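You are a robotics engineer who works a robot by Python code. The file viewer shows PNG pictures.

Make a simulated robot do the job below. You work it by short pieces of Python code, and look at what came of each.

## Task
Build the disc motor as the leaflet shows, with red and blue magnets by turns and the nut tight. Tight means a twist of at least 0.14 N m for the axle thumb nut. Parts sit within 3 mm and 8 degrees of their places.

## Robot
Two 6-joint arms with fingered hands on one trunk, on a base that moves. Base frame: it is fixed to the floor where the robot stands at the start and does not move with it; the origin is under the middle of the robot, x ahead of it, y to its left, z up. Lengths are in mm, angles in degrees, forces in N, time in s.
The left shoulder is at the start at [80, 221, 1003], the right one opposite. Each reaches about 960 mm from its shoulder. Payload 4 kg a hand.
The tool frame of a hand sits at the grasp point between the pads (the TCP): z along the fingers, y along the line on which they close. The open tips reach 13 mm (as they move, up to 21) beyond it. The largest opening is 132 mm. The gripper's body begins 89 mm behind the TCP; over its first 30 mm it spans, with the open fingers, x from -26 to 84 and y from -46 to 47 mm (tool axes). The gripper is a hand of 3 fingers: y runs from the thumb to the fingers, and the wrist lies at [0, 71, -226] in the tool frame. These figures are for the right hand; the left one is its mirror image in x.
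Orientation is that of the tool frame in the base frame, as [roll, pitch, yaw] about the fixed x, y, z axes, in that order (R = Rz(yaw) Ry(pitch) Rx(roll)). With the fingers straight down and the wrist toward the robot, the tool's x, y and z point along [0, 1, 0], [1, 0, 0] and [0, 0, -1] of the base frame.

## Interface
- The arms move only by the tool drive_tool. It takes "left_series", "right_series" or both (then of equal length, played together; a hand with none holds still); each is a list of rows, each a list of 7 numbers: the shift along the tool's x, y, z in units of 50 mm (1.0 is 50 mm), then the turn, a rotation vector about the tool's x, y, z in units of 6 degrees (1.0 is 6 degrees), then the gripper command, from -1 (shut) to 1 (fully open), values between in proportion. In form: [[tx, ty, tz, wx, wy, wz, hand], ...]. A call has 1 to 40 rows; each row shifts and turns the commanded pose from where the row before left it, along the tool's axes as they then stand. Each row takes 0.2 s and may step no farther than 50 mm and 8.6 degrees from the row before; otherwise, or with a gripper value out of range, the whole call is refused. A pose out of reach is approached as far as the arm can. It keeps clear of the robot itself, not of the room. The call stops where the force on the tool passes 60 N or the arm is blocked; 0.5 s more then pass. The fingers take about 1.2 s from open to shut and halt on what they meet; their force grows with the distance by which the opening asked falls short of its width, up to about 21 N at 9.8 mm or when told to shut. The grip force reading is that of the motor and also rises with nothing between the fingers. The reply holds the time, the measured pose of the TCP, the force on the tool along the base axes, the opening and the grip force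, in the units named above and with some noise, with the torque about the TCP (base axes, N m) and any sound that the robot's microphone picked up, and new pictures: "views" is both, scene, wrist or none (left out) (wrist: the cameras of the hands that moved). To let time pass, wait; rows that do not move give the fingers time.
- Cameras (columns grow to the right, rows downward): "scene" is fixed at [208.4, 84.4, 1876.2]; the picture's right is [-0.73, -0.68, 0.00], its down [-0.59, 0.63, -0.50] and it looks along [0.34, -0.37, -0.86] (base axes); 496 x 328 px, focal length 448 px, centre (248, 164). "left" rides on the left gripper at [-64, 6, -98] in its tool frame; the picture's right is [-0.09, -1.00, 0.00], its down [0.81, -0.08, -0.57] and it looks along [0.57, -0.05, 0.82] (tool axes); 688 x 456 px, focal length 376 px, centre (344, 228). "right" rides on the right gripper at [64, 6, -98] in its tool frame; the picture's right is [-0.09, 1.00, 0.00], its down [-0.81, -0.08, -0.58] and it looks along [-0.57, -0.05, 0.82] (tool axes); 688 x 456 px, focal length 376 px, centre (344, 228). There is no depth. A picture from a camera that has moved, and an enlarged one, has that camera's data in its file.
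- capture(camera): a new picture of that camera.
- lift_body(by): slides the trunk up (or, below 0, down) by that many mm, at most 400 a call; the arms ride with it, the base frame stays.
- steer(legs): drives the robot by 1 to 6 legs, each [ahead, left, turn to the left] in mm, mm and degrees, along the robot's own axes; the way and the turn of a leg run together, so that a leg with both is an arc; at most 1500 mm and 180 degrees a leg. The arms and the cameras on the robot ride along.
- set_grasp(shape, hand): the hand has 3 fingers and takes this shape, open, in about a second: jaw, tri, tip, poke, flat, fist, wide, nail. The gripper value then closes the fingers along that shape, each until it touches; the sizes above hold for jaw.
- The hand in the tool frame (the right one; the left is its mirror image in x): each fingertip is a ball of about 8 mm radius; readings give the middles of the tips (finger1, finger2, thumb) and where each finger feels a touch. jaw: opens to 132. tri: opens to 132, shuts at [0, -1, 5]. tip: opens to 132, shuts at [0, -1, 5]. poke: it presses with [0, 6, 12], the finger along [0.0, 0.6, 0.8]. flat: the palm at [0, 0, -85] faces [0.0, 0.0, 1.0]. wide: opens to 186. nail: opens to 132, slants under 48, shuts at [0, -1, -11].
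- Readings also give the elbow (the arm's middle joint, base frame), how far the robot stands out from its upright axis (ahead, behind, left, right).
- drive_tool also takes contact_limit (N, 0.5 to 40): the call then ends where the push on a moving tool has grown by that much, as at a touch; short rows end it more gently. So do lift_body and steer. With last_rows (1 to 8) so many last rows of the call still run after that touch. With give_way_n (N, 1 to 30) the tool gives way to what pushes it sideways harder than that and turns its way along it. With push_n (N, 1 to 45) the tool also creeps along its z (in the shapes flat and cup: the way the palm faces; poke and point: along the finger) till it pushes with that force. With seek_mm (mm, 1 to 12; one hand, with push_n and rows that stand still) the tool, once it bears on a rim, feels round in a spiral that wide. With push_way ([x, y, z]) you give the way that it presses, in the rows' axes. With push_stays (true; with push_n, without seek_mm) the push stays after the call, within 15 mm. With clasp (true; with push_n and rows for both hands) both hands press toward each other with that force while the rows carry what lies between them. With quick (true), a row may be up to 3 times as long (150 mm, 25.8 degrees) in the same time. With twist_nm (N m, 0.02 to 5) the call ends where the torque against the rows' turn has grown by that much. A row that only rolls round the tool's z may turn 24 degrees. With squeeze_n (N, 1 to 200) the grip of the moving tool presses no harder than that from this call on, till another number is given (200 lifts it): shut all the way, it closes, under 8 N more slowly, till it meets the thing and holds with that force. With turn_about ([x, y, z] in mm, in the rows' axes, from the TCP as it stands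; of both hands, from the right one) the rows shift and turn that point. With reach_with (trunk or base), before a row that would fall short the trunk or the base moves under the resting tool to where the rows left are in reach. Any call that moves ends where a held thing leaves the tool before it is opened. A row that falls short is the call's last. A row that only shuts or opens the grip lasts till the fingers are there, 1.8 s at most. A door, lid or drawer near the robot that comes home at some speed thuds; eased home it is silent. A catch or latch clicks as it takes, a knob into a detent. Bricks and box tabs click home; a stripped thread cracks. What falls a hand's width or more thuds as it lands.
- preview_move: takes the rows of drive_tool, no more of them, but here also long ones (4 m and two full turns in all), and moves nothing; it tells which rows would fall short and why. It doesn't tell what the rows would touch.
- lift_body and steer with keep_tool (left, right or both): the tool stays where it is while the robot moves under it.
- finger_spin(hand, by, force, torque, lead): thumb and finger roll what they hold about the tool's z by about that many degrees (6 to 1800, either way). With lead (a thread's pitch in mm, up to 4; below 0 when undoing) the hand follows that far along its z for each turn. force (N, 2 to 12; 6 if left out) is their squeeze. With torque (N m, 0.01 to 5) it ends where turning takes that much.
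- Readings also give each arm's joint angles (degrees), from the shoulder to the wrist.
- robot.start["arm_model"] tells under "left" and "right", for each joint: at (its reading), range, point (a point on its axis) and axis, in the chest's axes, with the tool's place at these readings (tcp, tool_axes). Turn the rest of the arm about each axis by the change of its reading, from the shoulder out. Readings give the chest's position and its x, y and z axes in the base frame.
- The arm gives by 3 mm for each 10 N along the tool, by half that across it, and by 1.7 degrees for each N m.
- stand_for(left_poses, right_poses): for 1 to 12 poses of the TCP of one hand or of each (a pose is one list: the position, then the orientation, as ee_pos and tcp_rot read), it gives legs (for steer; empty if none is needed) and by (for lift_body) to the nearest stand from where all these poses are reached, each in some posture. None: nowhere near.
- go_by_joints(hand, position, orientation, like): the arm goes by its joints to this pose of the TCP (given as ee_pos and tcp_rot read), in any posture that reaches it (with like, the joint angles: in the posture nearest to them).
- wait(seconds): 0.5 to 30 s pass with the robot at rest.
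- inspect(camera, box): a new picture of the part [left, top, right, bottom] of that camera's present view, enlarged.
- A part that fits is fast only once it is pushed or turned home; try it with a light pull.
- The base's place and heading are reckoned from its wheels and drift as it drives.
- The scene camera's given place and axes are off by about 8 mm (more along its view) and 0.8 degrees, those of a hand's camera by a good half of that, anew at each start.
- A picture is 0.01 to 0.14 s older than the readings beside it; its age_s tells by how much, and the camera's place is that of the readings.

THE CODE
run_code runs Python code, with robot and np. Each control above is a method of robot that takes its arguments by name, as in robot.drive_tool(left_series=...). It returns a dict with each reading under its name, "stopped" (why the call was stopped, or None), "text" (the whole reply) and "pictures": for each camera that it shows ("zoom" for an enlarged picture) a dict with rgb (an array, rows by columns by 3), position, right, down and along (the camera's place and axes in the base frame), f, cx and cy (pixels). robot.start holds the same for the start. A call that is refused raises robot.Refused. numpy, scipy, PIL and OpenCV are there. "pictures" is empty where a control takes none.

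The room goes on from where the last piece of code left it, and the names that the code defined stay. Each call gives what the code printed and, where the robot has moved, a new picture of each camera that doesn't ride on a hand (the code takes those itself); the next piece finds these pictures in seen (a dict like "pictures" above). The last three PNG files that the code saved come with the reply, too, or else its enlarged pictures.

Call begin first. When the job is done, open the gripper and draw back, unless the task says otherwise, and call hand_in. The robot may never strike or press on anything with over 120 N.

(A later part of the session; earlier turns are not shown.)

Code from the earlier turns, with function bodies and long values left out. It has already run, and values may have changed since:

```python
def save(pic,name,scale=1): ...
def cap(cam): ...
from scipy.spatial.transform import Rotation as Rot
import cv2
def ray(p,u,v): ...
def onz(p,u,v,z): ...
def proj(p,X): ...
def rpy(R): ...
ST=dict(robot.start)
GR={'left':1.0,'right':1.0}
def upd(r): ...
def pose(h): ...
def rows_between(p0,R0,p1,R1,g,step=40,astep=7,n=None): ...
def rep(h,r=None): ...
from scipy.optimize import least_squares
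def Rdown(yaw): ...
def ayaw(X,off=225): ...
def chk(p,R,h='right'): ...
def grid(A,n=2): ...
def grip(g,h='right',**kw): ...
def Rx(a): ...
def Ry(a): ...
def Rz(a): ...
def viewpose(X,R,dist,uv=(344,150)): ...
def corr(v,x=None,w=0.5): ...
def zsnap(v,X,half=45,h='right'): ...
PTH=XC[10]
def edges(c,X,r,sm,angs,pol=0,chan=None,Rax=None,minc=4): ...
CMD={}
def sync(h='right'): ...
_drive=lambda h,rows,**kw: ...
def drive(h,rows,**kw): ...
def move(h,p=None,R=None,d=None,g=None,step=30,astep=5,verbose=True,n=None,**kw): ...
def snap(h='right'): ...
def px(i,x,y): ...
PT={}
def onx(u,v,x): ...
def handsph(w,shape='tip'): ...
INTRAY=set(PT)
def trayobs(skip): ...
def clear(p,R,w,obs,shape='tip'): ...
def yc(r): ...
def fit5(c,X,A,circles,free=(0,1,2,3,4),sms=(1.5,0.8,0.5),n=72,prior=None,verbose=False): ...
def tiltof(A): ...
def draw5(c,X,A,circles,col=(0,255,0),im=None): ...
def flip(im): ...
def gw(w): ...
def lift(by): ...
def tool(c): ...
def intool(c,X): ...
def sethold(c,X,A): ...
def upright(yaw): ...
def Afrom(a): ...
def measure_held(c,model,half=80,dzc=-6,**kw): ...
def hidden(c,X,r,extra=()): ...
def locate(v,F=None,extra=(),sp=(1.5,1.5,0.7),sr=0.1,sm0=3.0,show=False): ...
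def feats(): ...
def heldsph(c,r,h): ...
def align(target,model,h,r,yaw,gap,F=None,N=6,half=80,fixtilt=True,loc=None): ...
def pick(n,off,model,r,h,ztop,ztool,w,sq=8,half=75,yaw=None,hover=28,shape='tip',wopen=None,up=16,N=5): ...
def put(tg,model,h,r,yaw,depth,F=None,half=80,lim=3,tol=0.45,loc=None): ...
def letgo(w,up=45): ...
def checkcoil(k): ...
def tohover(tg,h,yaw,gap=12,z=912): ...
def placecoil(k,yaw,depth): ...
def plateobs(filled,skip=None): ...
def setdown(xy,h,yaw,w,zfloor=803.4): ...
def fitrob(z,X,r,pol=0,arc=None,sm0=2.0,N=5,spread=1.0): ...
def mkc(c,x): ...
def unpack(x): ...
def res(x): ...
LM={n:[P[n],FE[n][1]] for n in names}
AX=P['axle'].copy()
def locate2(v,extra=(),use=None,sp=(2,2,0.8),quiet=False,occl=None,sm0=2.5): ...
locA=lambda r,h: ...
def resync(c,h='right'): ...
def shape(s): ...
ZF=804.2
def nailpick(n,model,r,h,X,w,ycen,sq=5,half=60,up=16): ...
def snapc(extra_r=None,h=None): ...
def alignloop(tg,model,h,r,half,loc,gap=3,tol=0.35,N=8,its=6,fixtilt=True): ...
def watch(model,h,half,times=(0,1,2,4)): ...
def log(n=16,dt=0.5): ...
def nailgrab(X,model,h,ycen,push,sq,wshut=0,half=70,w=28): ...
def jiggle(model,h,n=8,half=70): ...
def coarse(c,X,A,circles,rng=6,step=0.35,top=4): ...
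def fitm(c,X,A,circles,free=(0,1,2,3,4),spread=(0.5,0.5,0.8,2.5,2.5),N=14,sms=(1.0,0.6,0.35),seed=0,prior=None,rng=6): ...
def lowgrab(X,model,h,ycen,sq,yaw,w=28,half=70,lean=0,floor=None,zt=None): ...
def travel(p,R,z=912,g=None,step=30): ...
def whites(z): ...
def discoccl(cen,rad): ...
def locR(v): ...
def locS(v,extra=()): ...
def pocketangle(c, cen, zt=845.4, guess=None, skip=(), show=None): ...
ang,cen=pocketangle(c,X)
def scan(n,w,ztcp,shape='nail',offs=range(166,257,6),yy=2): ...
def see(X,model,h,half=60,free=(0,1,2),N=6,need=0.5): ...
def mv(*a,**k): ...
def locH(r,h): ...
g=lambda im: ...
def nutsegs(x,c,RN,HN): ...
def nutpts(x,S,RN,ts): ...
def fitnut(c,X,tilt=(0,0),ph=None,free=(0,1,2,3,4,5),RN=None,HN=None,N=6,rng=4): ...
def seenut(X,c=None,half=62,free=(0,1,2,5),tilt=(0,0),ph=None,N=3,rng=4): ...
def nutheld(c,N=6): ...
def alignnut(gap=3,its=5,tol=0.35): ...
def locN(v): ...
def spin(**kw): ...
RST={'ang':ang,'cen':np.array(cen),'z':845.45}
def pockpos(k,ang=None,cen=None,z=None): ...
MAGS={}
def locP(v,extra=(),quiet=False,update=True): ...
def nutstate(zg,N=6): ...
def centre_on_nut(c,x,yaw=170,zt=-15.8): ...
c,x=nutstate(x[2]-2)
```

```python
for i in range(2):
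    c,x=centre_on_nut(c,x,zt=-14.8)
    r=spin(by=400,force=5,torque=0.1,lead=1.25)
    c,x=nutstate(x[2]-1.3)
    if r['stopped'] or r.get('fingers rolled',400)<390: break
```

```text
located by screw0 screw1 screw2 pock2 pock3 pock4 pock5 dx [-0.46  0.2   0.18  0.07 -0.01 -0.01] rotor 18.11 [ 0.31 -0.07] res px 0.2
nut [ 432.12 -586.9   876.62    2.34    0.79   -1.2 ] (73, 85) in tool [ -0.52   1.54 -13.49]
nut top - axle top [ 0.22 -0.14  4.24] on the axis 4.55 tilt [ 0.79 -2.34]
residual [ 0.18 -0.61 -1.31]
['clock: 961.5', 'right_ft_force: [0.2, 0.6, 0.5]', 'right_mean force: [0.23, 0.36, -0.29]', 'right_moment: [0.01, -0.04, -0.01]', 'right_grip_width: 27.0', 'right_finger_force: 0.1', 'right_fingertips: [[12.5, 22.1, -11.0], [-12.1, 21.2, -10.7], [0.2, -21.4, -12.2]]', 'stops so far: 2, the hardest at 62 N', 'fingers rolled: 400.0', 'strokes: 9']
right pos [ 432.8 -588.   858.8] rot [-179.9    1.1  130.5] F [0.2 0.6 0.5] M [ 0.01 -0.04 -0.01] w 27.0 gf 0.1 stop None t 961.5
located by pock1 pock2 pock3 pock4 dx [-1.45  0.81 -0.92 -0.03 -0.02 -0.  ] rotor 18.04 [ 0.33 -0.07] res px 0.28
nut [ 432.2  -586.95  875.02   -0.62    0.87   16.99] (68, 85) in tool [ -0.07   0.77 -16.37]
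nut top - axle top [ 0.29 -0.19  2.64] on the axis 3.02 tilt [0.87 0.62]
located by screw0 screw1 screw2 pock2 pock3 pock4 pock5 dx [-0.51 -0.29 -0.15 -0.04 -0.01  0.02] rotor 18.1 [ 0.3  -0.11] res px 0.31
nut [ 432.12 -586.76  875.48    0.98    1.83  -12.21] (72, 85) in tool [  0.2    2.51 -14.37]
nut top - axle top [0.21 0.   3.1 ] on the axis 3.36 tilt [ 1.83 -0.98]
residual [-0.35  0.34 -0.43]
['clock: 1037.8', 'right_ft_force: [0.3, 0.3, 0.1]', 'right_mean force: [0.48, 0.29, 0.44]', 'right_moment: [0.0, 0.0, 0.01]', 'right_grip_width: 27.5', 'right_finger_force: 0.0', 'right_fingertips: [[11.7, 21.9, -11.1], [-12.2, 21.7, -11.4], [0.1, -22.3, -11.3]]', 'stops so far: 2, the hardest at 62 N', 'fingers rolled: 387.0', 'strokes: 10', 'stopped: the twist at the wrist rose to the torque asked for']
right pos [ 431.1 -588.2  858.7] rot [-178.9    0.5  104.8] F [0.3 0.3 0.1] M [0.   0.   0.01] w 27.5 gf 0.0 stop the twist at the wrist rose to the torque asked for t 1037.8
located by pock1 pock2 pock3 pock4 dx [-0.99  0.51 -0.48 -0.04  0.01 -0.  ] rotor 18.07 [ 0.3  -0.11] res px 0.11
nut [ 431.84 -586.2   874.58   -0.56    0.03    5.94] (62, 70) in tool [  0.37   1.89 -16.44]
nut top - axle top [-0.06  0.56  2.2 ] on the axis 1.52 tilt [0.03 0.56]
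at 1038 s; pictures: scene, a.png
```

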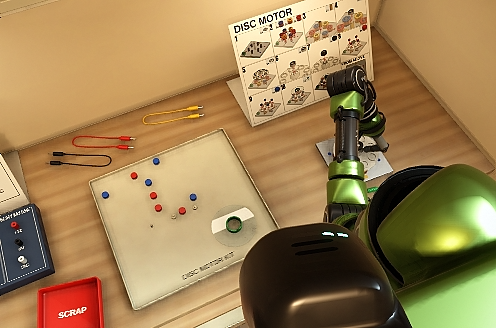

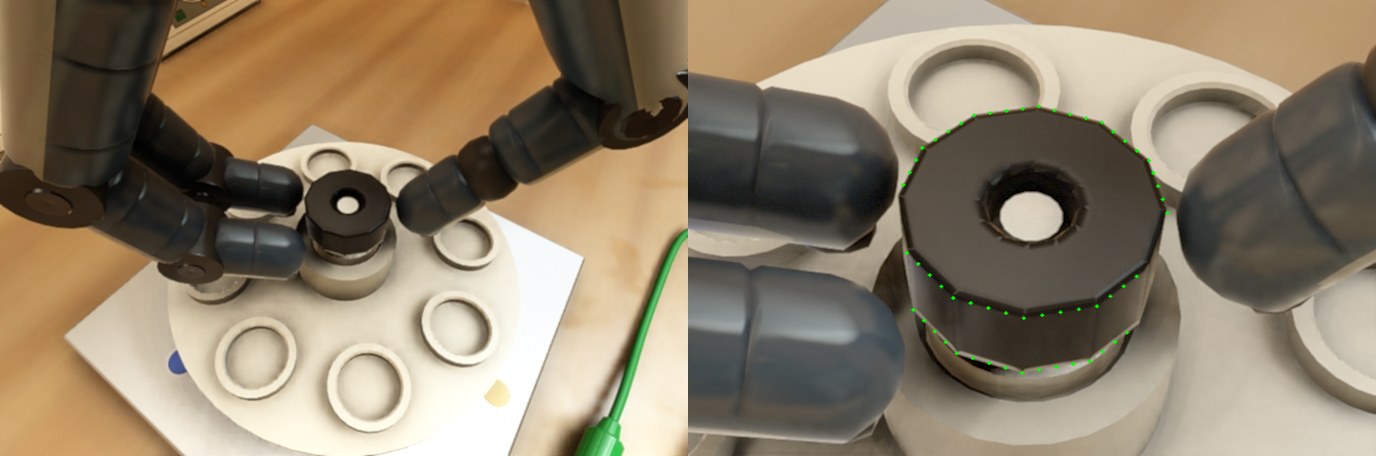

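```python
print(ST['right_joint angles'])
resync(c);grip(gw(40));mv(d=[0,0,30],step=8)
mv(CMD['right'][0]+[0,0,10],Rdown(160),g=gw(110))
R=Rdown(160)@Ry(-42);p=viewpose(np.r_[AX[:2],863],R,185,(344,200));print(p,chk(p,R))
tips=np.array([p+R@np.array(t) for t in([12,72,13],[-12,72,13],[0,-72,13])]);print(tips)
mv(p+[0,0,0],R,step=15,astep=4)
c=locP(snap());z=zsnap(c,np.r_[AX[:2],863],40)
im=(255*(z['rgb']/255.)**0.6).astype(np.uint8);z2=dict(z);z2['rgb']=im
save(grid([flip(im),flip(draw5(z2,np.r_[AX[:2],859.6],np.eye(3),[(10.94,0),(16.97,-3.2)]))]),'a.png')
```

```text
[41.4, 22.0, 0.0, 81.7, -41.9, -115.2, -81.0]
  off the command by [  0.66  -2.44 -27.48]
  off the command by [  1.56  -0.74 -27.08]
[ 373.4  -562.86  887.98] ([65.0, -13.0, 118.0, 4.0, -51.0, -130.0], 'elbow z', 999, 'depth', 200)
[[ 397.82 -495.13  870.29]
 [ 414.58 -501.23  886.35]
 [ 356.95 -633.5   878.32]]
  off the command by [  1.5   -1.64 -28.98]
located by dot3 dot4 screw0 screw1 screw2 pock0 pock1 pock2 pock3 pock4 pock5 pock6 dx [-0.68  0.58 -0.22 -0.14  0.01  0.04] rotor 18.25 [ 0.4  -0.13] res px 0.35
at 1046 s; pictures: scene, a.png
```

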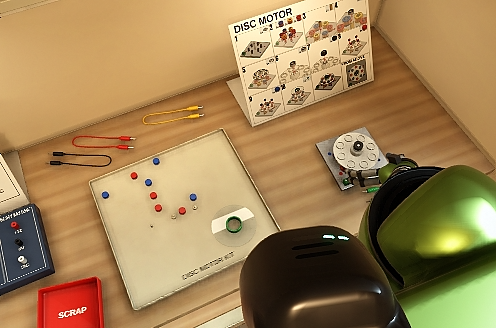

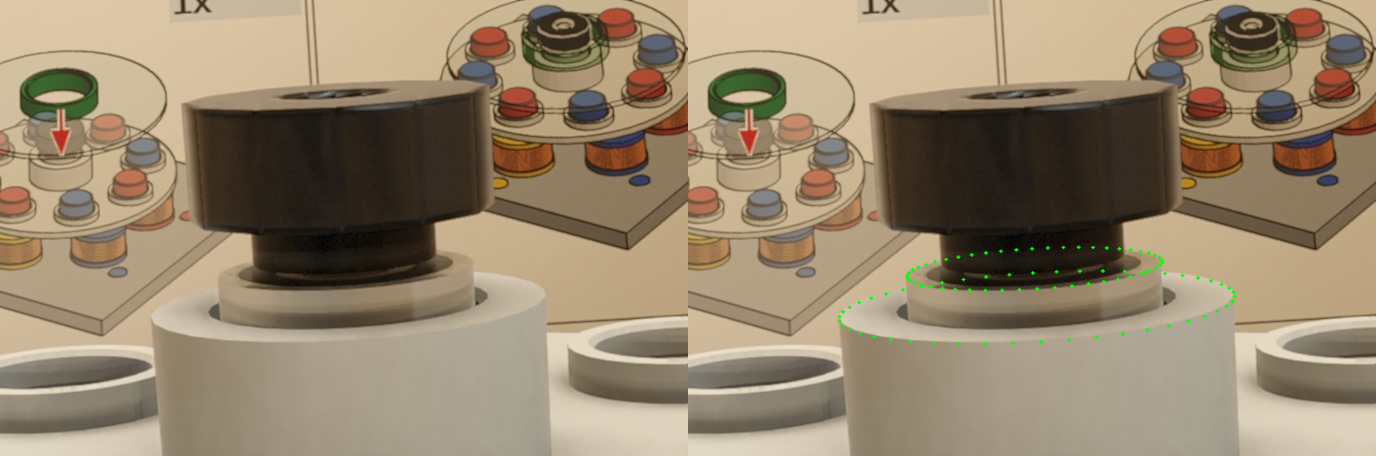

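```python
def mv(*a,**k):
    r=move('right',*a,**{'verbose':False,**k})
    if r['stopped']: raise Exception(r['stopped'])
    e=pose('right')[0]-CMD['right'][0]
    if np.linalg.norm(e)>8: sync('right');raise Exception('fell short %s'%e)
    return r
resync(c);mv(d=[0,0,50],step=10)
R=Rdown(178);mv(np.r_[AX[:2],874]-R@[0,2.2,18],R,g=gw(36),step=12,astep=4)
c,x=nutstate(874.3);resync(c)
mv(np.r_[AX[:2],x[2]]-R@[0,2.2,-14.5],R,step=4,contact_limit=3)
c,x=centre_on_nut(c,x,yaw=178,zt=-14.5)
r=spin(by=300,force=5,torque=0.1,lead=1.25);print(ST['right_joint angles'])
c,x=nutstate(x[2]-1)
```

```text
located by screw0 screw1 screw2 pock2 pock3 pock4 pock5 pock6 pock7 dx [ 0.15  0.28 -0.25 -0.03  0.    0.08] rotor 18.08 [ 0.21 -0.13] res px 0.76
nut [ 432.18 -586.73  873.25   -0.15   -1.87    5.94] (79, 85) in tool [-0.41  3.92 18.5 ]
nut top - axle top [0.28 0.03 0.87] on the axis 1.34 tilt [-1.87  0.15]
  off the command by [  0.57   0.46 -19.65]
Traceback (most recent call last):
  File "code121", line 11, in <module>
    c,x=centre_on_nut(c,x,yaw=178,zt=-14.5)
        ~~~~~~~~~~~~~^^^^^^^^^^^^^^^^^^^^^^
  File "code118", line 3, in centre_on_nut
    Xn=np.r_[AX[:2],x[2]];mv(Xn-R@[0,2.2,zt],R,step=3,astep=4)
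                          ~~^^^^^^^^^^^^^^^^^^^^^^^^^^^^^^^^^^
  File "code121", line 5, in mv
    if np.linalg.norm(e)>8: sync('right');raise Exception('fell short %s'%e)
                                          ^^^^^^^^^^^^^^^^^^^^^^^^^^^^^^^^^^
Exception: fell short [  0.57   0.46 -19.65]
at 1057 s; pictures: scene, a.png
```

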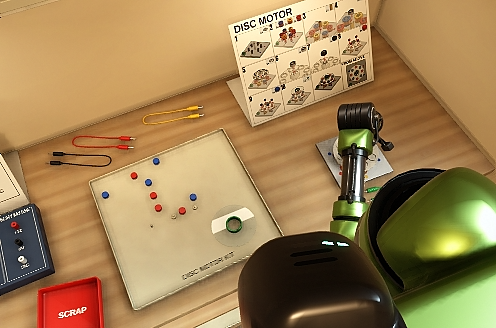

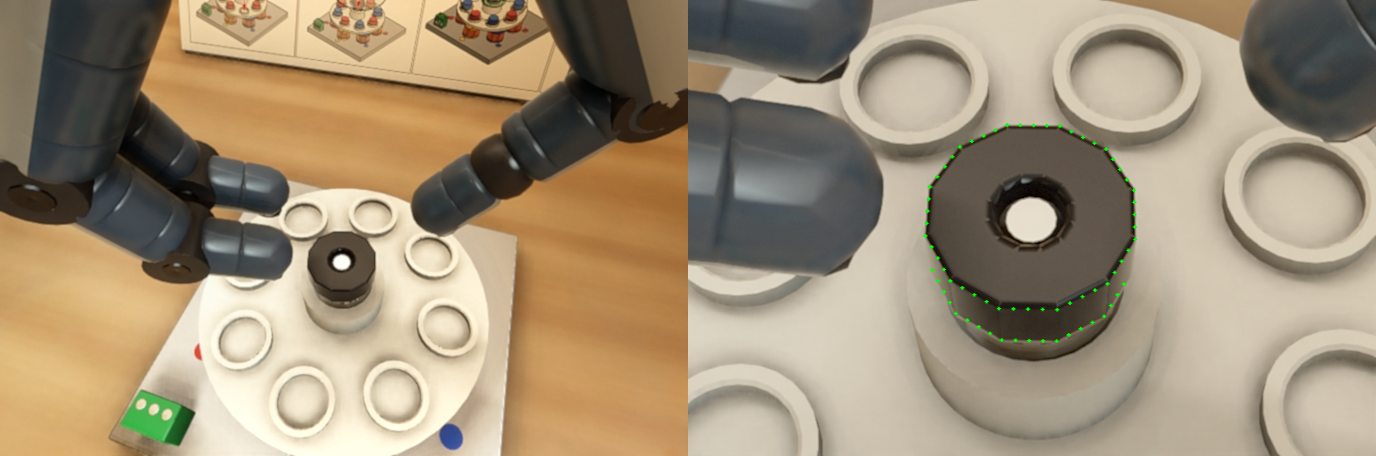

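```python
rep('right');print(ST.get('right_touch'))
r=drive('right',[[0,0,-0.16,0,0,0,gw(38)]]*7);sync();rep('right',r);print([l for l in r['text'].split('\n') if 'sound' in l or 'touch' in l or 'stops' in l])
c=locP(snap());resync(c)
z=zsnap(c,np.r_[AX[:2],858],70)
X2,A2,q=fitm(c,np.r_[AX[:2],856.4],np.eye(3),[(62,-15.1,None,0),(16.97,-15.1,(-60,60),0)],N=4,rng=0.7);print('wide',X2-AX,tiltof(A2),q)
save(grid([flip(c['rgb']),flip(z['rgb'])]),'a.png')
```

```text
right pos [ 432.4 -588.5  839.1] rot [-179.     0.2  178.1] F [-2.4 -1.9 24.3] M [0.14 0.02 0.  ] w 33.5 gf 0.1 stop None t 1057.1
[[10.6, 33.7, -6.1], [-14.2, 32.5, -7.3], [0.0, -24.4, -2.7]]
right pos [ 431.8 -585.9  881.3] rot [-179.4   -0.1  178.1] F [ 0.1 -0.5  0.6] M [-0.01 -0.02  0.01] w 38.2 gf 0.1 stop None t 1059.0
['stops so far: 2, the hardest at 62 N']
located by screw0 screw1 screw2 pock0 pock2 pock3 pock4 pock5 pock6 pock7 dx [-0.42 -0.48  0.02  0.   -0.01 -0.01] rotor 17.3 [0.2 0.5] res px 3.42
wide [  0.21   0.42 -16.  ] [ 0.13 -0.03] [(0.0, 47), (0.0, 20)]
at 1060 s; pictures: scene, a.png
```

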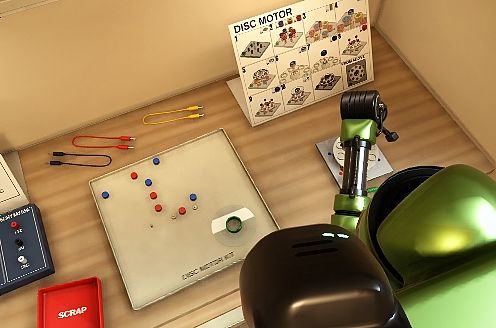

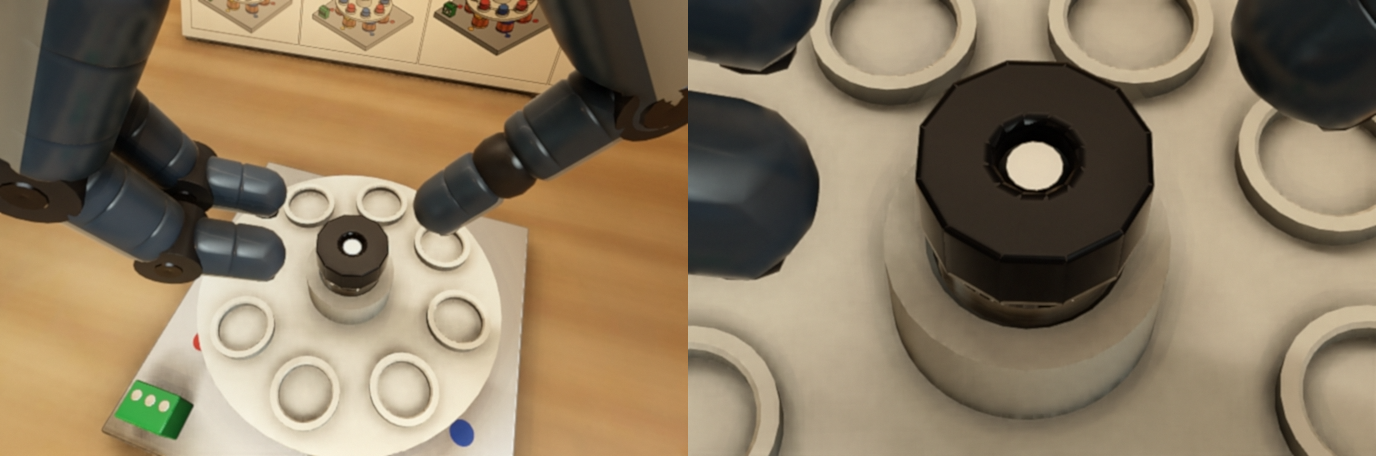

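```python
def survey(v,apply=True):
    """rigid shift and turn of the plate from screws, dots and the axle's top"""
    global AX,PTH
    c=corr(v);oc=discoccl(np.r_[AX[:2],840],62.5);ob=[]
    for nm,(X,r) in LM.items():
        if not nm.startswith(('screw','dot','axle')) or oc(c,X,r): continue
        u=proj(c,X);hw=376*(r+4)/np.linalg.norm(X-c['position'])
        if not(hw*.5<u[0]<688-hw*.5 and hw*.5<u[1]<456-hw*.5) or hidden(c,X,r)>0.1: continue
        z=zsnap(c,X,38);f,e,fr=fitrob(z,X,r,sm0=2.5)
        if fr>0.7: ob.append((nm,X,f[:3]))
    def T(x,X): return np.r_[(Rz(x[2])@(X-AX))[:2]+AX[:2]+x[:2],X[2]]
    s=least_squares(lambda x:np.concatenate([(T(x,X)-Y)[:2] for n_,X,Y in ob]),np.zeros(3),loss='soft_l1',f_scale=0.3)
    print([o[0] for o in ob],'shift',s.x[:2],'turn',round(s.x[2],2),'res',np.round(np.abs(s.fun).max(),2));return s.x
mv(d=[0,0,20],g=gw(110),step=10)
xs=[]
for yaw,ty,dist,uv in[(175,-12,215,(344,190)),(150,-5,220,(320,220))]:
    R=Rdown(yaw)@Ry(ty);p=viewpose(np.r_[AX[:2],830],R,dist,uv);p[2]=max(p[2],905);mv(p,R,step=15)
    v=snap();xs.append(survey(v));c=locP(v,update=False);resync(c)
ang,cen=pocketangle(c,np.r_[AX[:2],856]);print(ang)
save(flip(c['rgb']),'a.png',1.5)
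```

```text
['axle', 'dot2', 'dot3', 'dot4', 'screw0', 'screw1', 'screw2'] shift [ 0.46 -0.49] turn 0.08 res 0.13
located by dot2 dot3 dot4 screw0 screw1 screw2 pock0 pock1 pock2 pock3 pock4 pock5 pock6 dx [-0.55  0.43  0.3   0.05  0.02 -0.04] rotor 17.3 [0.2 0.5] res px 0.04
['axle', 'dot2', 'dot3', 'dot4', 'screw0', 'screw1', 'screw2'] shift [-0.07 -0.49] turn -0.04 res 0.14
located by dot2 dot3 dot4 screw0 screw1 screw2 pock0 pock1 pock2 pock3 pock4 pock5 pock6 pock7 dx [-0.23  0.43  0.31  0.03 -0.03  0.05] rotor 17.3 [0.2 0.5] res px 0.06
pockets 8 centre [0.35 0.37] res 0.04
17.340178002344235
at 1065 s; pictures: scene, a.png
```

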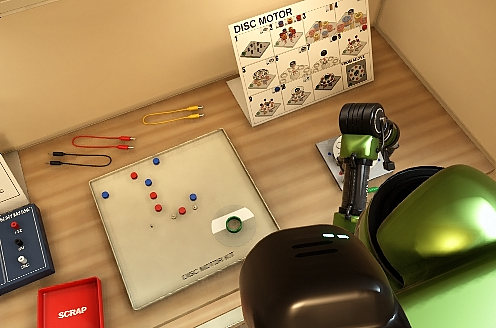

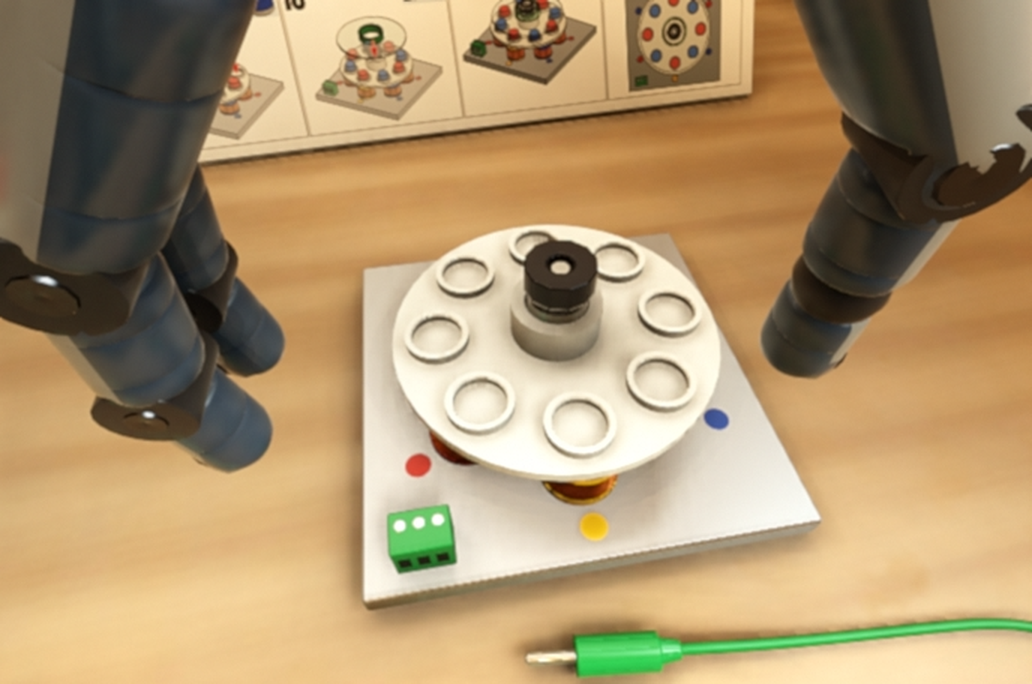

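```python
def resync(c,h='right'):
    pt,Rt=tool(c)
    if np.linalg.norm(pt-pose(h)[0])>5 or np.degrees(Rot.from_matrix(Rt.T@pose(h)[1]).magnitude())>1.5: print('stale picture, using the reading');sync(h);return
    CMD[h]=[pt.copy(),Rt.copy()]
def mz(n=4):
    return np.mean([upd(robot.wait(seconds=0.5))['right_moment'][2] for i in range(n)])
def turn(deg,n,**kw):
    """turn about the axle; deg<0 is clockwise from above"""
    p0,R0=CMD['right'];rows=[];cen=np.r_[AX[:2],0];pp,RR=p0,R0
    for i in range(1,n+1):
        Q=Rz(deg*i/n);p=cen+Q@(p0-cen);p[2]=p0[2]+(1.25*deg/360*i/n if GR['right']<-0.9 else 0);R=Q@R0
        rows+=rows_between(pp,RR,p,R,GR['right'],n=1);pp,RR=p,R
    return drive('right',rows,**kw)
def atnut(yaw,zn,zt=-15.0):
    R=Rdown(yaw);mv(np.r_[AX[:2],zn]-R@[0,2.2,zt],R,step=4,astep=6)
    c=locP(snap(),extra=[np.r_[AX[:2],872,13]],quiet=True);assert c['n']>=2;resync(c)
    d=np.r_[AX[:2],zn]-R@[0,2.2,zt]-CMD['right'][0]
    assert np.linalg.norm(d)<4
    if np.linalg.norm(d)>0.5: mv(CMD['right'][0]+0.75*d,R)
    return d
R=Rdown(188);mv(np.r_[AX[:2],874]-R@[0,2.2,16],R,g=gw(33),step=12,astep=4);print(ST['right_joint angles'])
c=locP(snap(),quiet=True);resync(c)
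mv(np.r_[AX[:2],874]-R@[0,2.2,-13],R,step=4,contact_limit=3)
zn=874.0
for i in range(8):
    d=atnut(188,zn)
    grip(-1,squeeze_n=8);m0=mz(2)
    r=turn(-52,13,twist_nm=0.08);yaw=rpy(pose('right')[1])[2]%360
    print(i,'corr',d,'turned',round(188-yaw,1),'Mz',round(m0,3),round(mz(2),3),'F',ST['right_ft_force'],r['stopped'])
    if r['stopped']: break
    zn-=1.25*52/360;grip(gw(33))
save(flip(cap('right')['rgb']),'a.png')
```

```text
[45.9, 10.2, 0.0, 104.0, -16.3, -77.6, -155.9]
0 corr [ 0.5  -0.06  0.12] turned 9.6 Mz 0.005 0.075 F [-0.6, 1.3, 0.6] stopped in row 5 (right hand): the torque grew by the amount asked; the commanded pose is now the measured one
at 1076 s; pictures: scene, a.png
```

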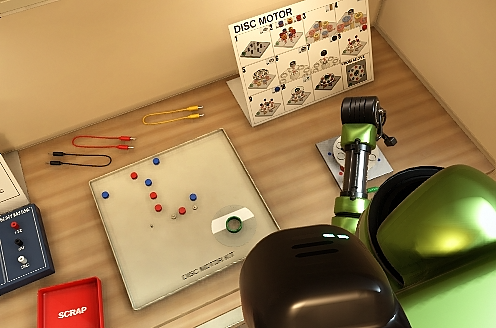

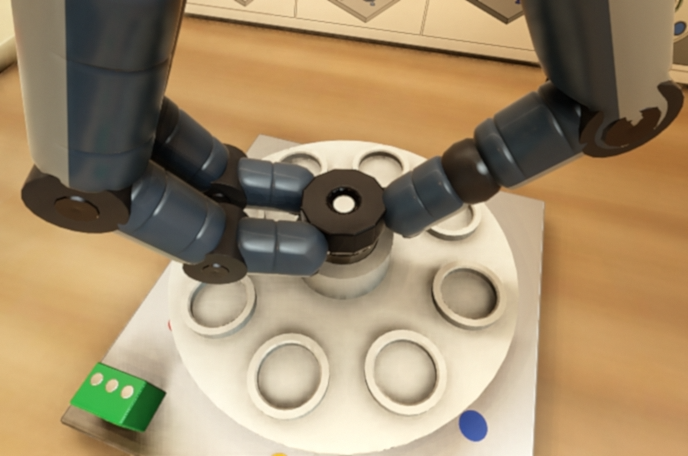

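```python
big=dict(z2);S_=3;big['rgb']=cv2.resize(z2['rgb'],None,fx=S_,fy=S_,interpolation=cv2.INTER_CUBIC);big['f']*=S_;big['cx']*=S_;big['cy']*=S_
def zat(c,r,uv,cen=AX[:2]):
    o,d=ray(c,*uv);e=o[:2]-cen;a=d[:2]@d[:2];b=2*e@d[:2];cc=e@e-r*r;t=(-b-np.sqrt(b*b-4*a*cc))/2/a;return o[2]+t*d[2]
col=688-345
prof=z2['rgb'][::-1,::-1][:,341:349].mean(1).mean(1)
for y in range(100,350,2): print(y,int(prof[y]),end=' | ')
print()
for nm,r,y in[('nut top',12.7,108),('nut body bottom',12.7,229),('light line as r7.9',7.9,274),('light line as r6',6,274),('seal edge',9.19,287),('bearing top',10.94,291),('hub top',16.97,341)]:
    print(nm,round(zat(z2,r,(col,456-y)),2))
im=flip(big['rgb']);save(im[600:1050,600:1500],'a.png',1.5)
```

```text
100 137 | 102 134 | 104 133 | 106 90 | 108 41 | 110 32 | 112 24 | 114 29 | 116 31 | 118 32 | 120 32 | 122 32 | 124 33 | 126 34 | 128 34 | 130 33 | 132 32 | 134 33 | 136 34 | 138 34 | 140 33 | 142 33 | 144 32 | 146 33 | 148 32 | 150 32 | 152 34 | 154 33 | 156 33 | 158 34 | 160 32 | 162 32 | 164 32 | 166 32 | 168 31 | 170 32 | 172 30 | 174 30 | 176 30 | 178 29 | 180 29 | 182 29 | 184 29 | 186 29 | 188 29 | 190 29 | 192 31 | 194 30 | 196 32 | 198 30 | 200 31 | 202 30 | 204 32 | 206 31 | 208 31 | 210 31 | 212 31 | 214 32 | 216 31 | 218 30 | 220 32 | 222 31 | 224 31 | 226 29 | 228 26 | 230 25 | 232 21 | 234 10 | 236 12 | 238 12 | 240 13 | 242 11 | 244 13 | 246 11 | 248 14 | 250 19 | 252 23 | 254 21 | 256 24 | 258 27 | 260 29 | 262 25 | 264 24 | 266 23 | 268 18 | 270 14 | 272 12 | 274 25 | 276 27 | 278 37 | 280 19 | 282 16 | 284 19 | 286 56 | 288 65 | 290 123 | 292 126 | 294 126 | 296 127 | 298 127 | 300 127 | 302 126 | 304 123 | 306 116 | 308 114 | 310 109 | 312 91 | 314 74 | 316 67 | 318 63 | 320 61 | 322 60 | 324 61 | 326 59 | 328 123 | 330 154 | 332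 157 | 334 164 | 336 170 | 338 173 | 340 163 | 342 159 | 344 159 | 346 159 | 348 159 | 
nut top 874.25
nut body bottom 864.73
light line as r7.9 860.35
light line as r6 860.04
seal edge 859.49
bearing top 859.45
hub top 856.52
at 1076 s; pictures: a.png
```

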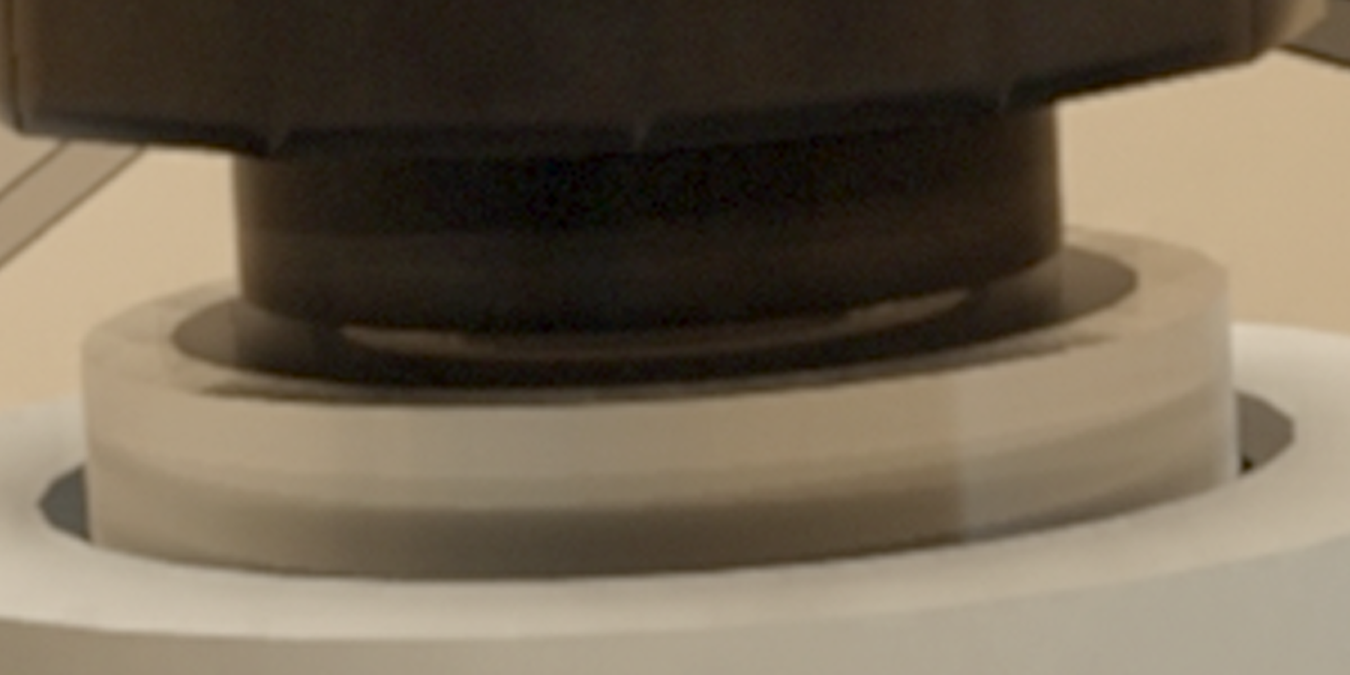

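```python
def mzs(n=8):
    a=np.array([upd(robot.wait(seconds=0.5))['right_moment'][2] for i in range(n)]);return round(a.mean(),3),round(a.std(),3)
def phase():
    c=locP(snap(),extra=[np.r_[AX[:2],872,13]],quiet=True);z=zsnap(c,np.r_[AX[:2],870],75)
    x,A,q,im=fitnut(z,np.r_[AX[:2],874.2],(0,0),None,(0,1,2,5),N=3,rng=1.5)
    return round(x[5]%30,1),q,round(RST['ang'],1),np.round(c['dx'][[0,1,5]],2),im
drive('right',[[0,0,0,0,0,0,-1]]*3,squeeze_n=16);rep('right');print(ST['right_touch'])
ph=phase();print(mzs(),ph[:4],rpy(pose('right')[1]))
for i in range(6):
    r=turn(-2,2);m=mzs();ph=phase();print(i,m,ph[:4],round(rpy(pose('right')[1])[2],1),ST['right_ft_force'],ST['right_finger_force'],[l for l in r['text'].split('\n') if 'sound' in l])
    if m[0]>0.175: break
save(ph[4],'a.png')
```

```text
right pos [ 431.2 -590.1  857.9] rot [180.    0.3 178.4] F [-2.1 -0.4  0.2] M [0.06 0.   0.03] w 16.7 gf 15.5 stop None t 1076.8
[[7.3, 12.4, -10.7], [-8.4, 12.9, -10.8], [-0.8, -10.1, -12.8]]
(np.float64(0.041), np.float64(0.018)) (np.float64(5.7), (60, 85), np.float64(17.3), array([ 0.37,  0.06, -0.01])) [180.    0.2 178.4]
0 (np.float64(0.095), np.float64(0.02)) (np.float64(6.0), (55, 85), np.float64(17.3), array([-0.52,  0.16,  0.01])) 176.6 [-2.1, 1.8, 0.5] 16.0 []
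1 (np.float64(0.136), np.float64(0.019)) (np.float64(5.3), (63, 85), np.float64(17.3), array([-0.55,  0.71,  0.06])) 174.3 [-0.9, 2.1, -0.8] 16.3 []
2 (np.float64(0.134), np.float64(0.021)) (np.float64(4.6), (59, 85), np.float64(17.3), array([-0.51, -0.55,  0.03])) 172.7 [1.0, 1.3, 0.5] 16.1 []
3 (np.float64(0.135), np.float64(0.015)) (np.float64(3.0), (61, 85), np.float64(17.3), array([-0.63, -0.21,  0.01])) 170.9 [2.2, 0.9, -0.8] 16.4 []
4 (np.float64(0.158), np.float64(0.022)) (np.float64(1.4), (59, 85), np.float64(17.3), array([-0.53, -0.69,  0.02])) 168.4 [2.5, 0.6, 0.6] 16.0 []
5 (np.float64(0.146), np.float64(0.016)) (np.float64(1.5), (66, 85), np.float64(17.3), array([-0.27, -0.12,  0.01])) 166.7 [0.9, 0.2, 0.1] 16.1 []
at 1114 s; pictures: scene, a.png
```

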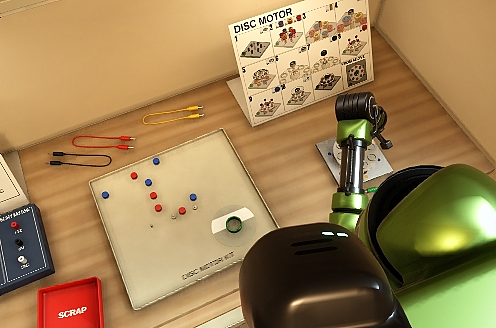

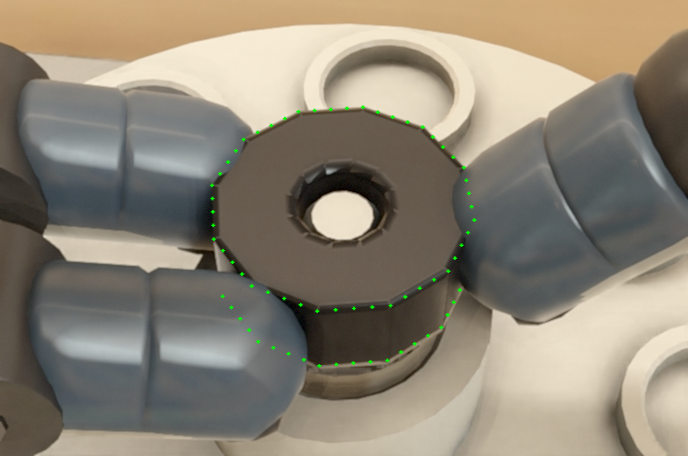

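```python
for i in range(8):
    r=turn(-3,2);m=mzs(6);ph=phase();print(i,m,ph[:4],round(rpy(pose('right')[1])[2],1),ST['right_ft_force'],ST['right_finger_force'],[l for l in r['text'].split('\n') if 'sound' in l])
    if m[0]>0.195: break
save(ph[4],'a.png')
```

```text
0 (np.float64(0.175), np.float64(0.017)) (np.float64(29.8), (64, 85), np.float64(17.3), array([-0.88, -0.4 ,  0.03])) 163.7 [1.8, 0.3, 0.1] 15.9 []
1 (np.float64(0.207), np.float64(0.016)) (np.float64(26.9), (61, 85), np.float64(17.3), array([-0.49, -0.12, -0.  ])) 160.8 [1.9, -0.4, 0.9] 15.9 []
at 1123 s; pictures: scene, a.png
```

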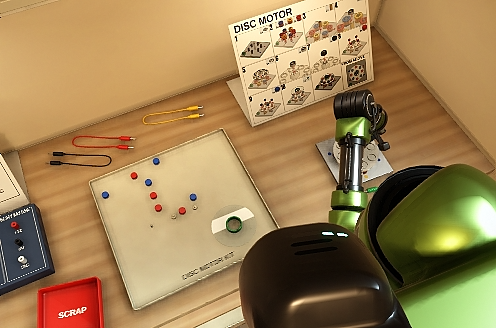

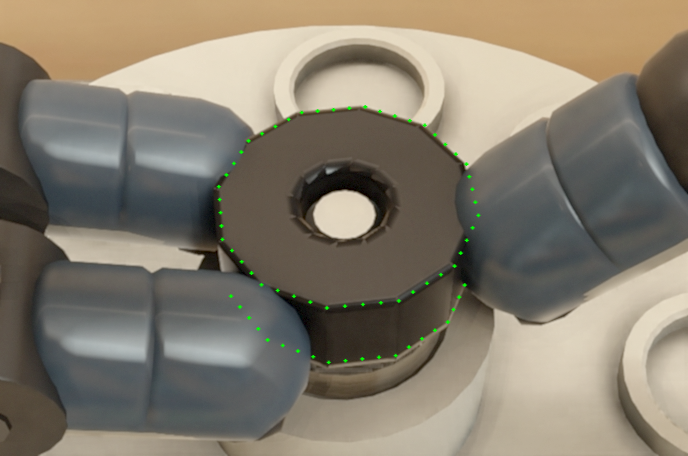

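```python
rr=grip(gw(36),squeeze_n=5);rep('right',rr);print('zero',mzs(6));ph=phase();print(ph[:4])
mv(d=[0,0,30],step=6)
for n in sorted(INTRAY):
    if n[0]=='m': scan(n,26,802,yy=2.2,offs=range(178,251,6))
print([(k,round((RST['ang']+45*k-PTH)%360,1)) for k in range(8)])
```

```text
right pos [ 430.3 -589.1  858.4] rot [179.8   0.4 160.4] F [-0.7  0.   0.6] M [ 0.    0.   -0.03] w 35.8 gf 0.1 stop None t 1123.7
zero (np.float64(-0.005), np.float64(0.01))
(np.float64(27.8), (73, 85), np.float64(17.2), array([-0.92,  0.06, -0.  ]))
mB1 az -4: 178:-4.0mR1 184:-3.6peg1 190:-5.1peg1 196:-5.9peg1 202:-6.0peg1 208:-6.0peg1 214:-5.8peg1 220:-4.9peg1 226:-4.6peg1 232:-3.2peg1 238:-1.6peg1 244:-2.7peg1 250:-4.1peg1
mB2 az -3: 178:-0.6rim 184:-3.0rim 190:-5.0rim 196:-6.9rim 202:-7.8rim 208:-9.0rim 214:-9.0rim 220:-8.8rim 226:-7.7rim 232:-6.8rim 238:-6.1rim 244:-5.6rim 250:-5.4rim
mB3 az 1: 178:10.8 184:8.7 190:6.2 196:3.4 202:0.6mR3 208:-2.3mR3 214:-4.4mR3 220:-5.3mR3 226:-5.3mR3 232:-5.1mR3 238:-4.1mR3 244:-2.5mR3 250:-3.5mR3
mB4 az 9: 178:-7.2rim 184:-7.1rim 190:-6.8rim 196:-6.0rim 202:-5.8rim 208:-4.8rim 214:-3.7rim 220:-1.9rim 226:0.6rim 232:3.6 238:6.7 244:9.0 250:10.9
mR1 az 1: 178:-4.8peg2 184:-5.6peg2 190:-6.0peg2 196:-6.0peg2 202:-6.0peg2 208:-6.0peg2 214:-5.6peg2 220:-4.2peg2 226:-2.3peg2 232:-0.2peg2 238:1.9peg2 244:4.1 250:6.2
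mR2 az 4: 178:2.3 184:1.6peg3 190:1.7peg3 196:2.6 202:4.6 208:3.5 214:2.0 220:-0.1mR3 226:-2.2mR3 232:-3.7mR3 238:-4.5mR3 244:-4.6mR3 250:-4.2mR3
mR3 az 3: 178:7.5 184:5.5 190:3.1 196:0.6mR2 202:-2.3mR2 208:-4.6mR2 214:-6.1mR2 220:-6.5mR2 226:-6.3mR2 232:-5.4mR2 238:-4.8mR2 244:-2.9mR2 250:-4.6mR2
mR4 az 2: 178:12.3 184:9.3 190:6.6 196:4.3 202:2.5 208:0.9rim 214:-0.3rim 220:-1.4rim 226:-2.0rim 232:-2.5rim 238:-3.0rim 244:-3.1rim 250:-3.1rim
[(0, np.float64(42.8)), (1, np.float64(87.8)), (2, np.float64(132.8)), (3, np.float64(177.8)), (4, np.float64(222.8)), (5, np.float64(267.8)), (6, np.float64(312.8)), (7, np.float64(357.8))]
at 1129 s; pictures: scene, 2165_zoom.png, 2166_zoom.png, 2167_zoom.png
```

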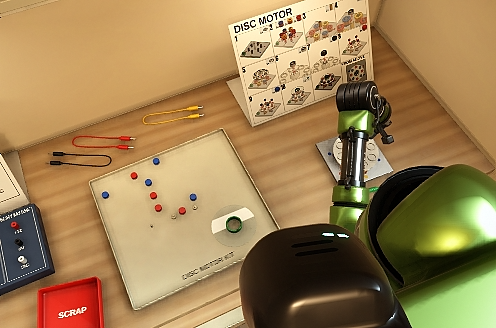

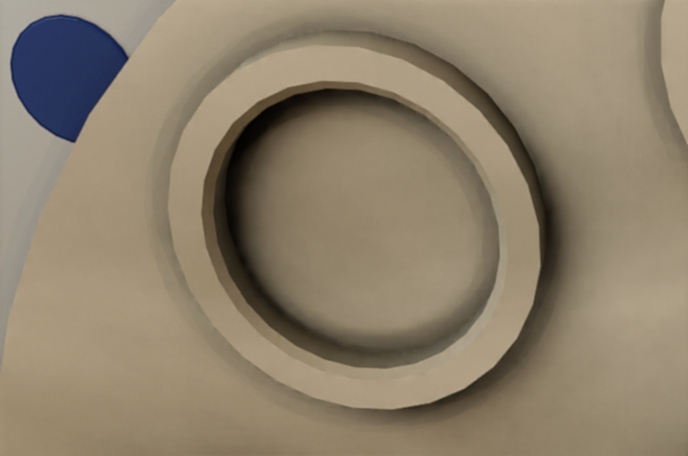

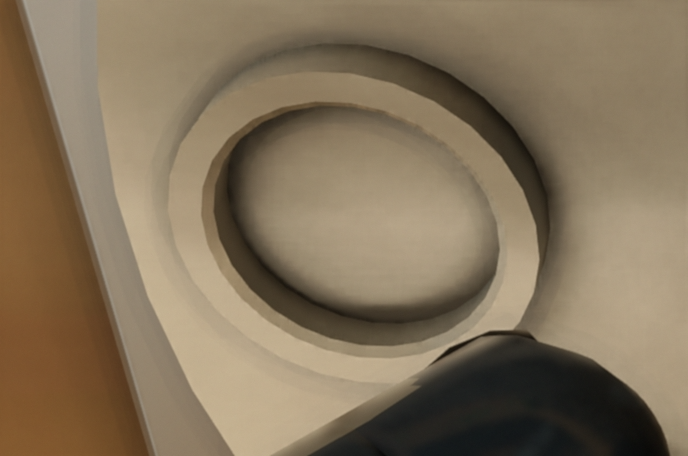

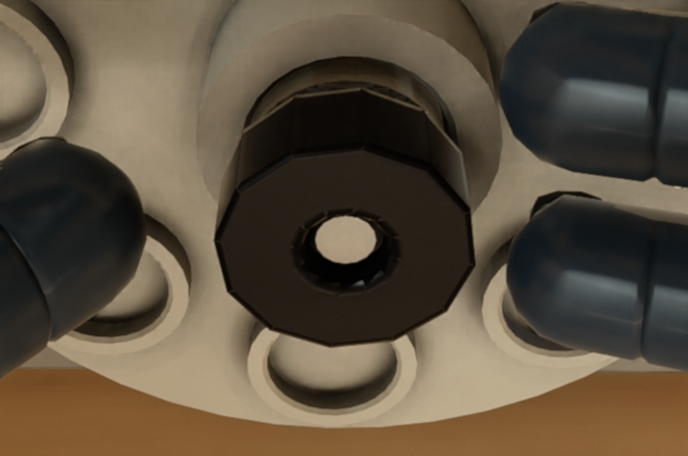

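```python
n='mR3';R=Rdown(ayaw(PT[n],205))@Ry(-22)
mv(d=[0,0,15]);p=viewpose(np.r_[PT[n][:2],810],R,180,(344,190));travel(p,R,z=905,g=gw(70))
v=snap();c=corr(v);resync(c);zm1=zsnap(c,np.r_[PT[n][:2],810],38)
R=Rdown(ayaw(PT[n],182));print(chk(np.r_[PT[n][:2],802],R));travel(np.r_[PT[n][:2],832]-R@[0,2.2,0],R,z=850,g=gw(28))
v=snap();c=corr(v);resync(c);zm2=zsnap(c,np.r_[PT[n][:2],811],40)
save(grid([flip(zm1['rgb']),flip(zm2['rgb'])]),'a.png')
```

```text
right pos [ 712.4 -149.2  857.8] rot [-179.8   22.  -151.8] F [-0.2  0.   0.2] M [0.01 0.02 0.01] w 70.0 gf 0.0 stop None t 1136.4
([-20.0, 33.0, 55.0, -40.0, -92.0, -85.0], 'elbow z', 1077, 'depth', 425)
right pos [ 754.2 -131.8  832. ] rot [ 180.     0.  -175.4] F [-1.5 -0.8 -0.2] M [ 0.02 -0.01  0.01] w 27.8 gf 0.1 stop None t 1140.1
at 1141 s; pictures: scene, a.png
```

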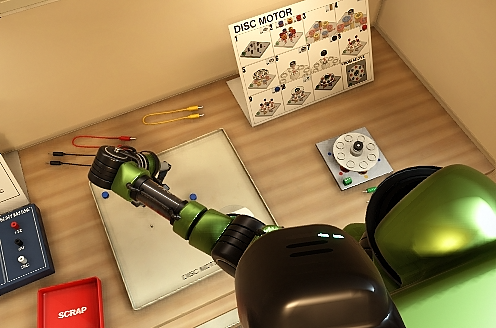

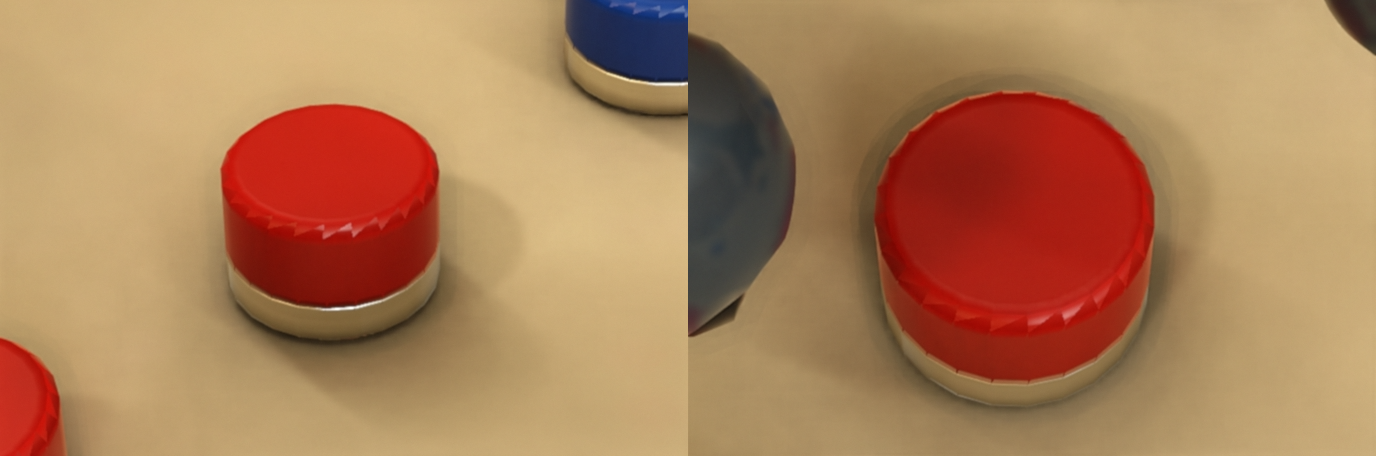

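```python
import inspect as _i
save(zm1,'a.png');save(zm2,'b.png')
```

```text
at 1141 s; pictures: a.png, b.png
```

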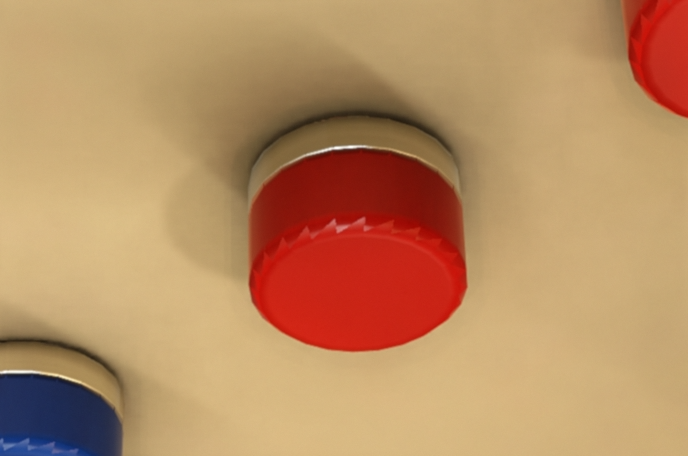

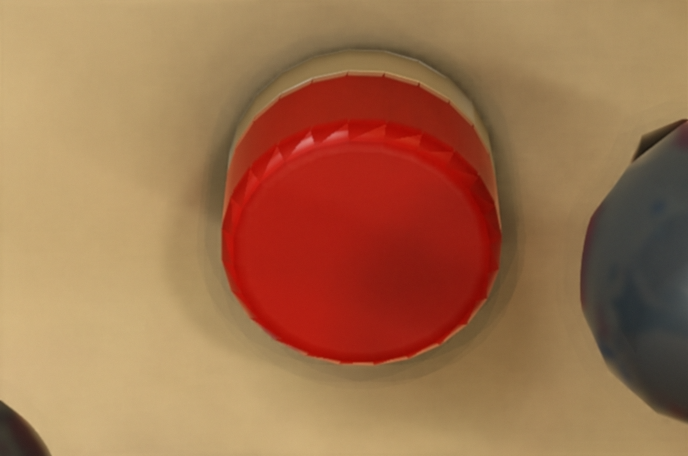

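```python
X0=np.r_[PT['mR3'][:2],816]
for z in (zm1,zm2):
    print(z['position'],z['f'],z['rgb'].shape, proj(z,X0))
```

```text
[ 618.3  -188.37  927.65] 2258.6 (456, 688, 3) [345.21 288.67]
[ 683.15 -127.66  932.18] 2145.7 (456, 688, 3) [343.19 267.03]
at 1141 s; pictures: none, as the robot has not moved
```

```python
def fitdims(z,X,P):
    # P: r, rtop, dz_edge, dz_band, h
    out=[]
    x=np.r_[X,P];o=np.array(z['position'])
    for sm in (1.2,0.7,0.35):
        t=o-x[:3];a0=np.arctan2(t[1],t[0]);Ds=[]
        def circs(x): return [(x[3],-x[5],(100,260)),(x[4],0,(-80,80)),(x[3],-x[6],(-70,70)),(x[3],-x[7],(-70,70))]
        for r,dz,arc in circs(x):
            U=edges(z,x[:3]+[0,0,dz],r,sm,a0+np.radians(np.linspace(*arc,30)),0,None,None,minc=1)
            Ds.append(np.array(z['along'])+np.outer((U[:,0]-z['cx'])/z['f'],z['right'])+np.outer((U[:,1]-z['cy'])/z['f'],z['down']))
        def res(y):
            out=[]
            for (r,dz,arc),D in zip(circs(y),Ds):
                cc=y[:3]+[0,0,dz];Pp=o+D*((cc[2]-o[2])/D[:,2])[:,None];out.append(np.linalg.norm(Pp-cc,axis=1)-r)
            return np.r_[np.concatenate(out),(y[2]-y[7]-ZF)*3,(y[5]-P[2])*1]
        x=least_squares(res,x,loss='cauchy',f_scale=0.1).x
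    return x,flip(draw5(z,x[:3],np.eye(3),circs(x)))
ims=[]
for z,uv in ((zm1,(357,291)),(zm2,(362,255))):
    X=onz(z,*uv,816.2);x,im=fitdims(z,X,[9,7.8,1.1,8.3,12]);print(np.round(x,2));ims.append(im)
save(grid(ims),'a.png')
```

```text
[ 752.81 -128.85  816.67    8.5     9.11    0.59    8.46   12.47]
[ 752.47 -128.79  815.76    8.8     8.93    1.14    7.72   11.56]
at 1141 s; pictures: a.png
```

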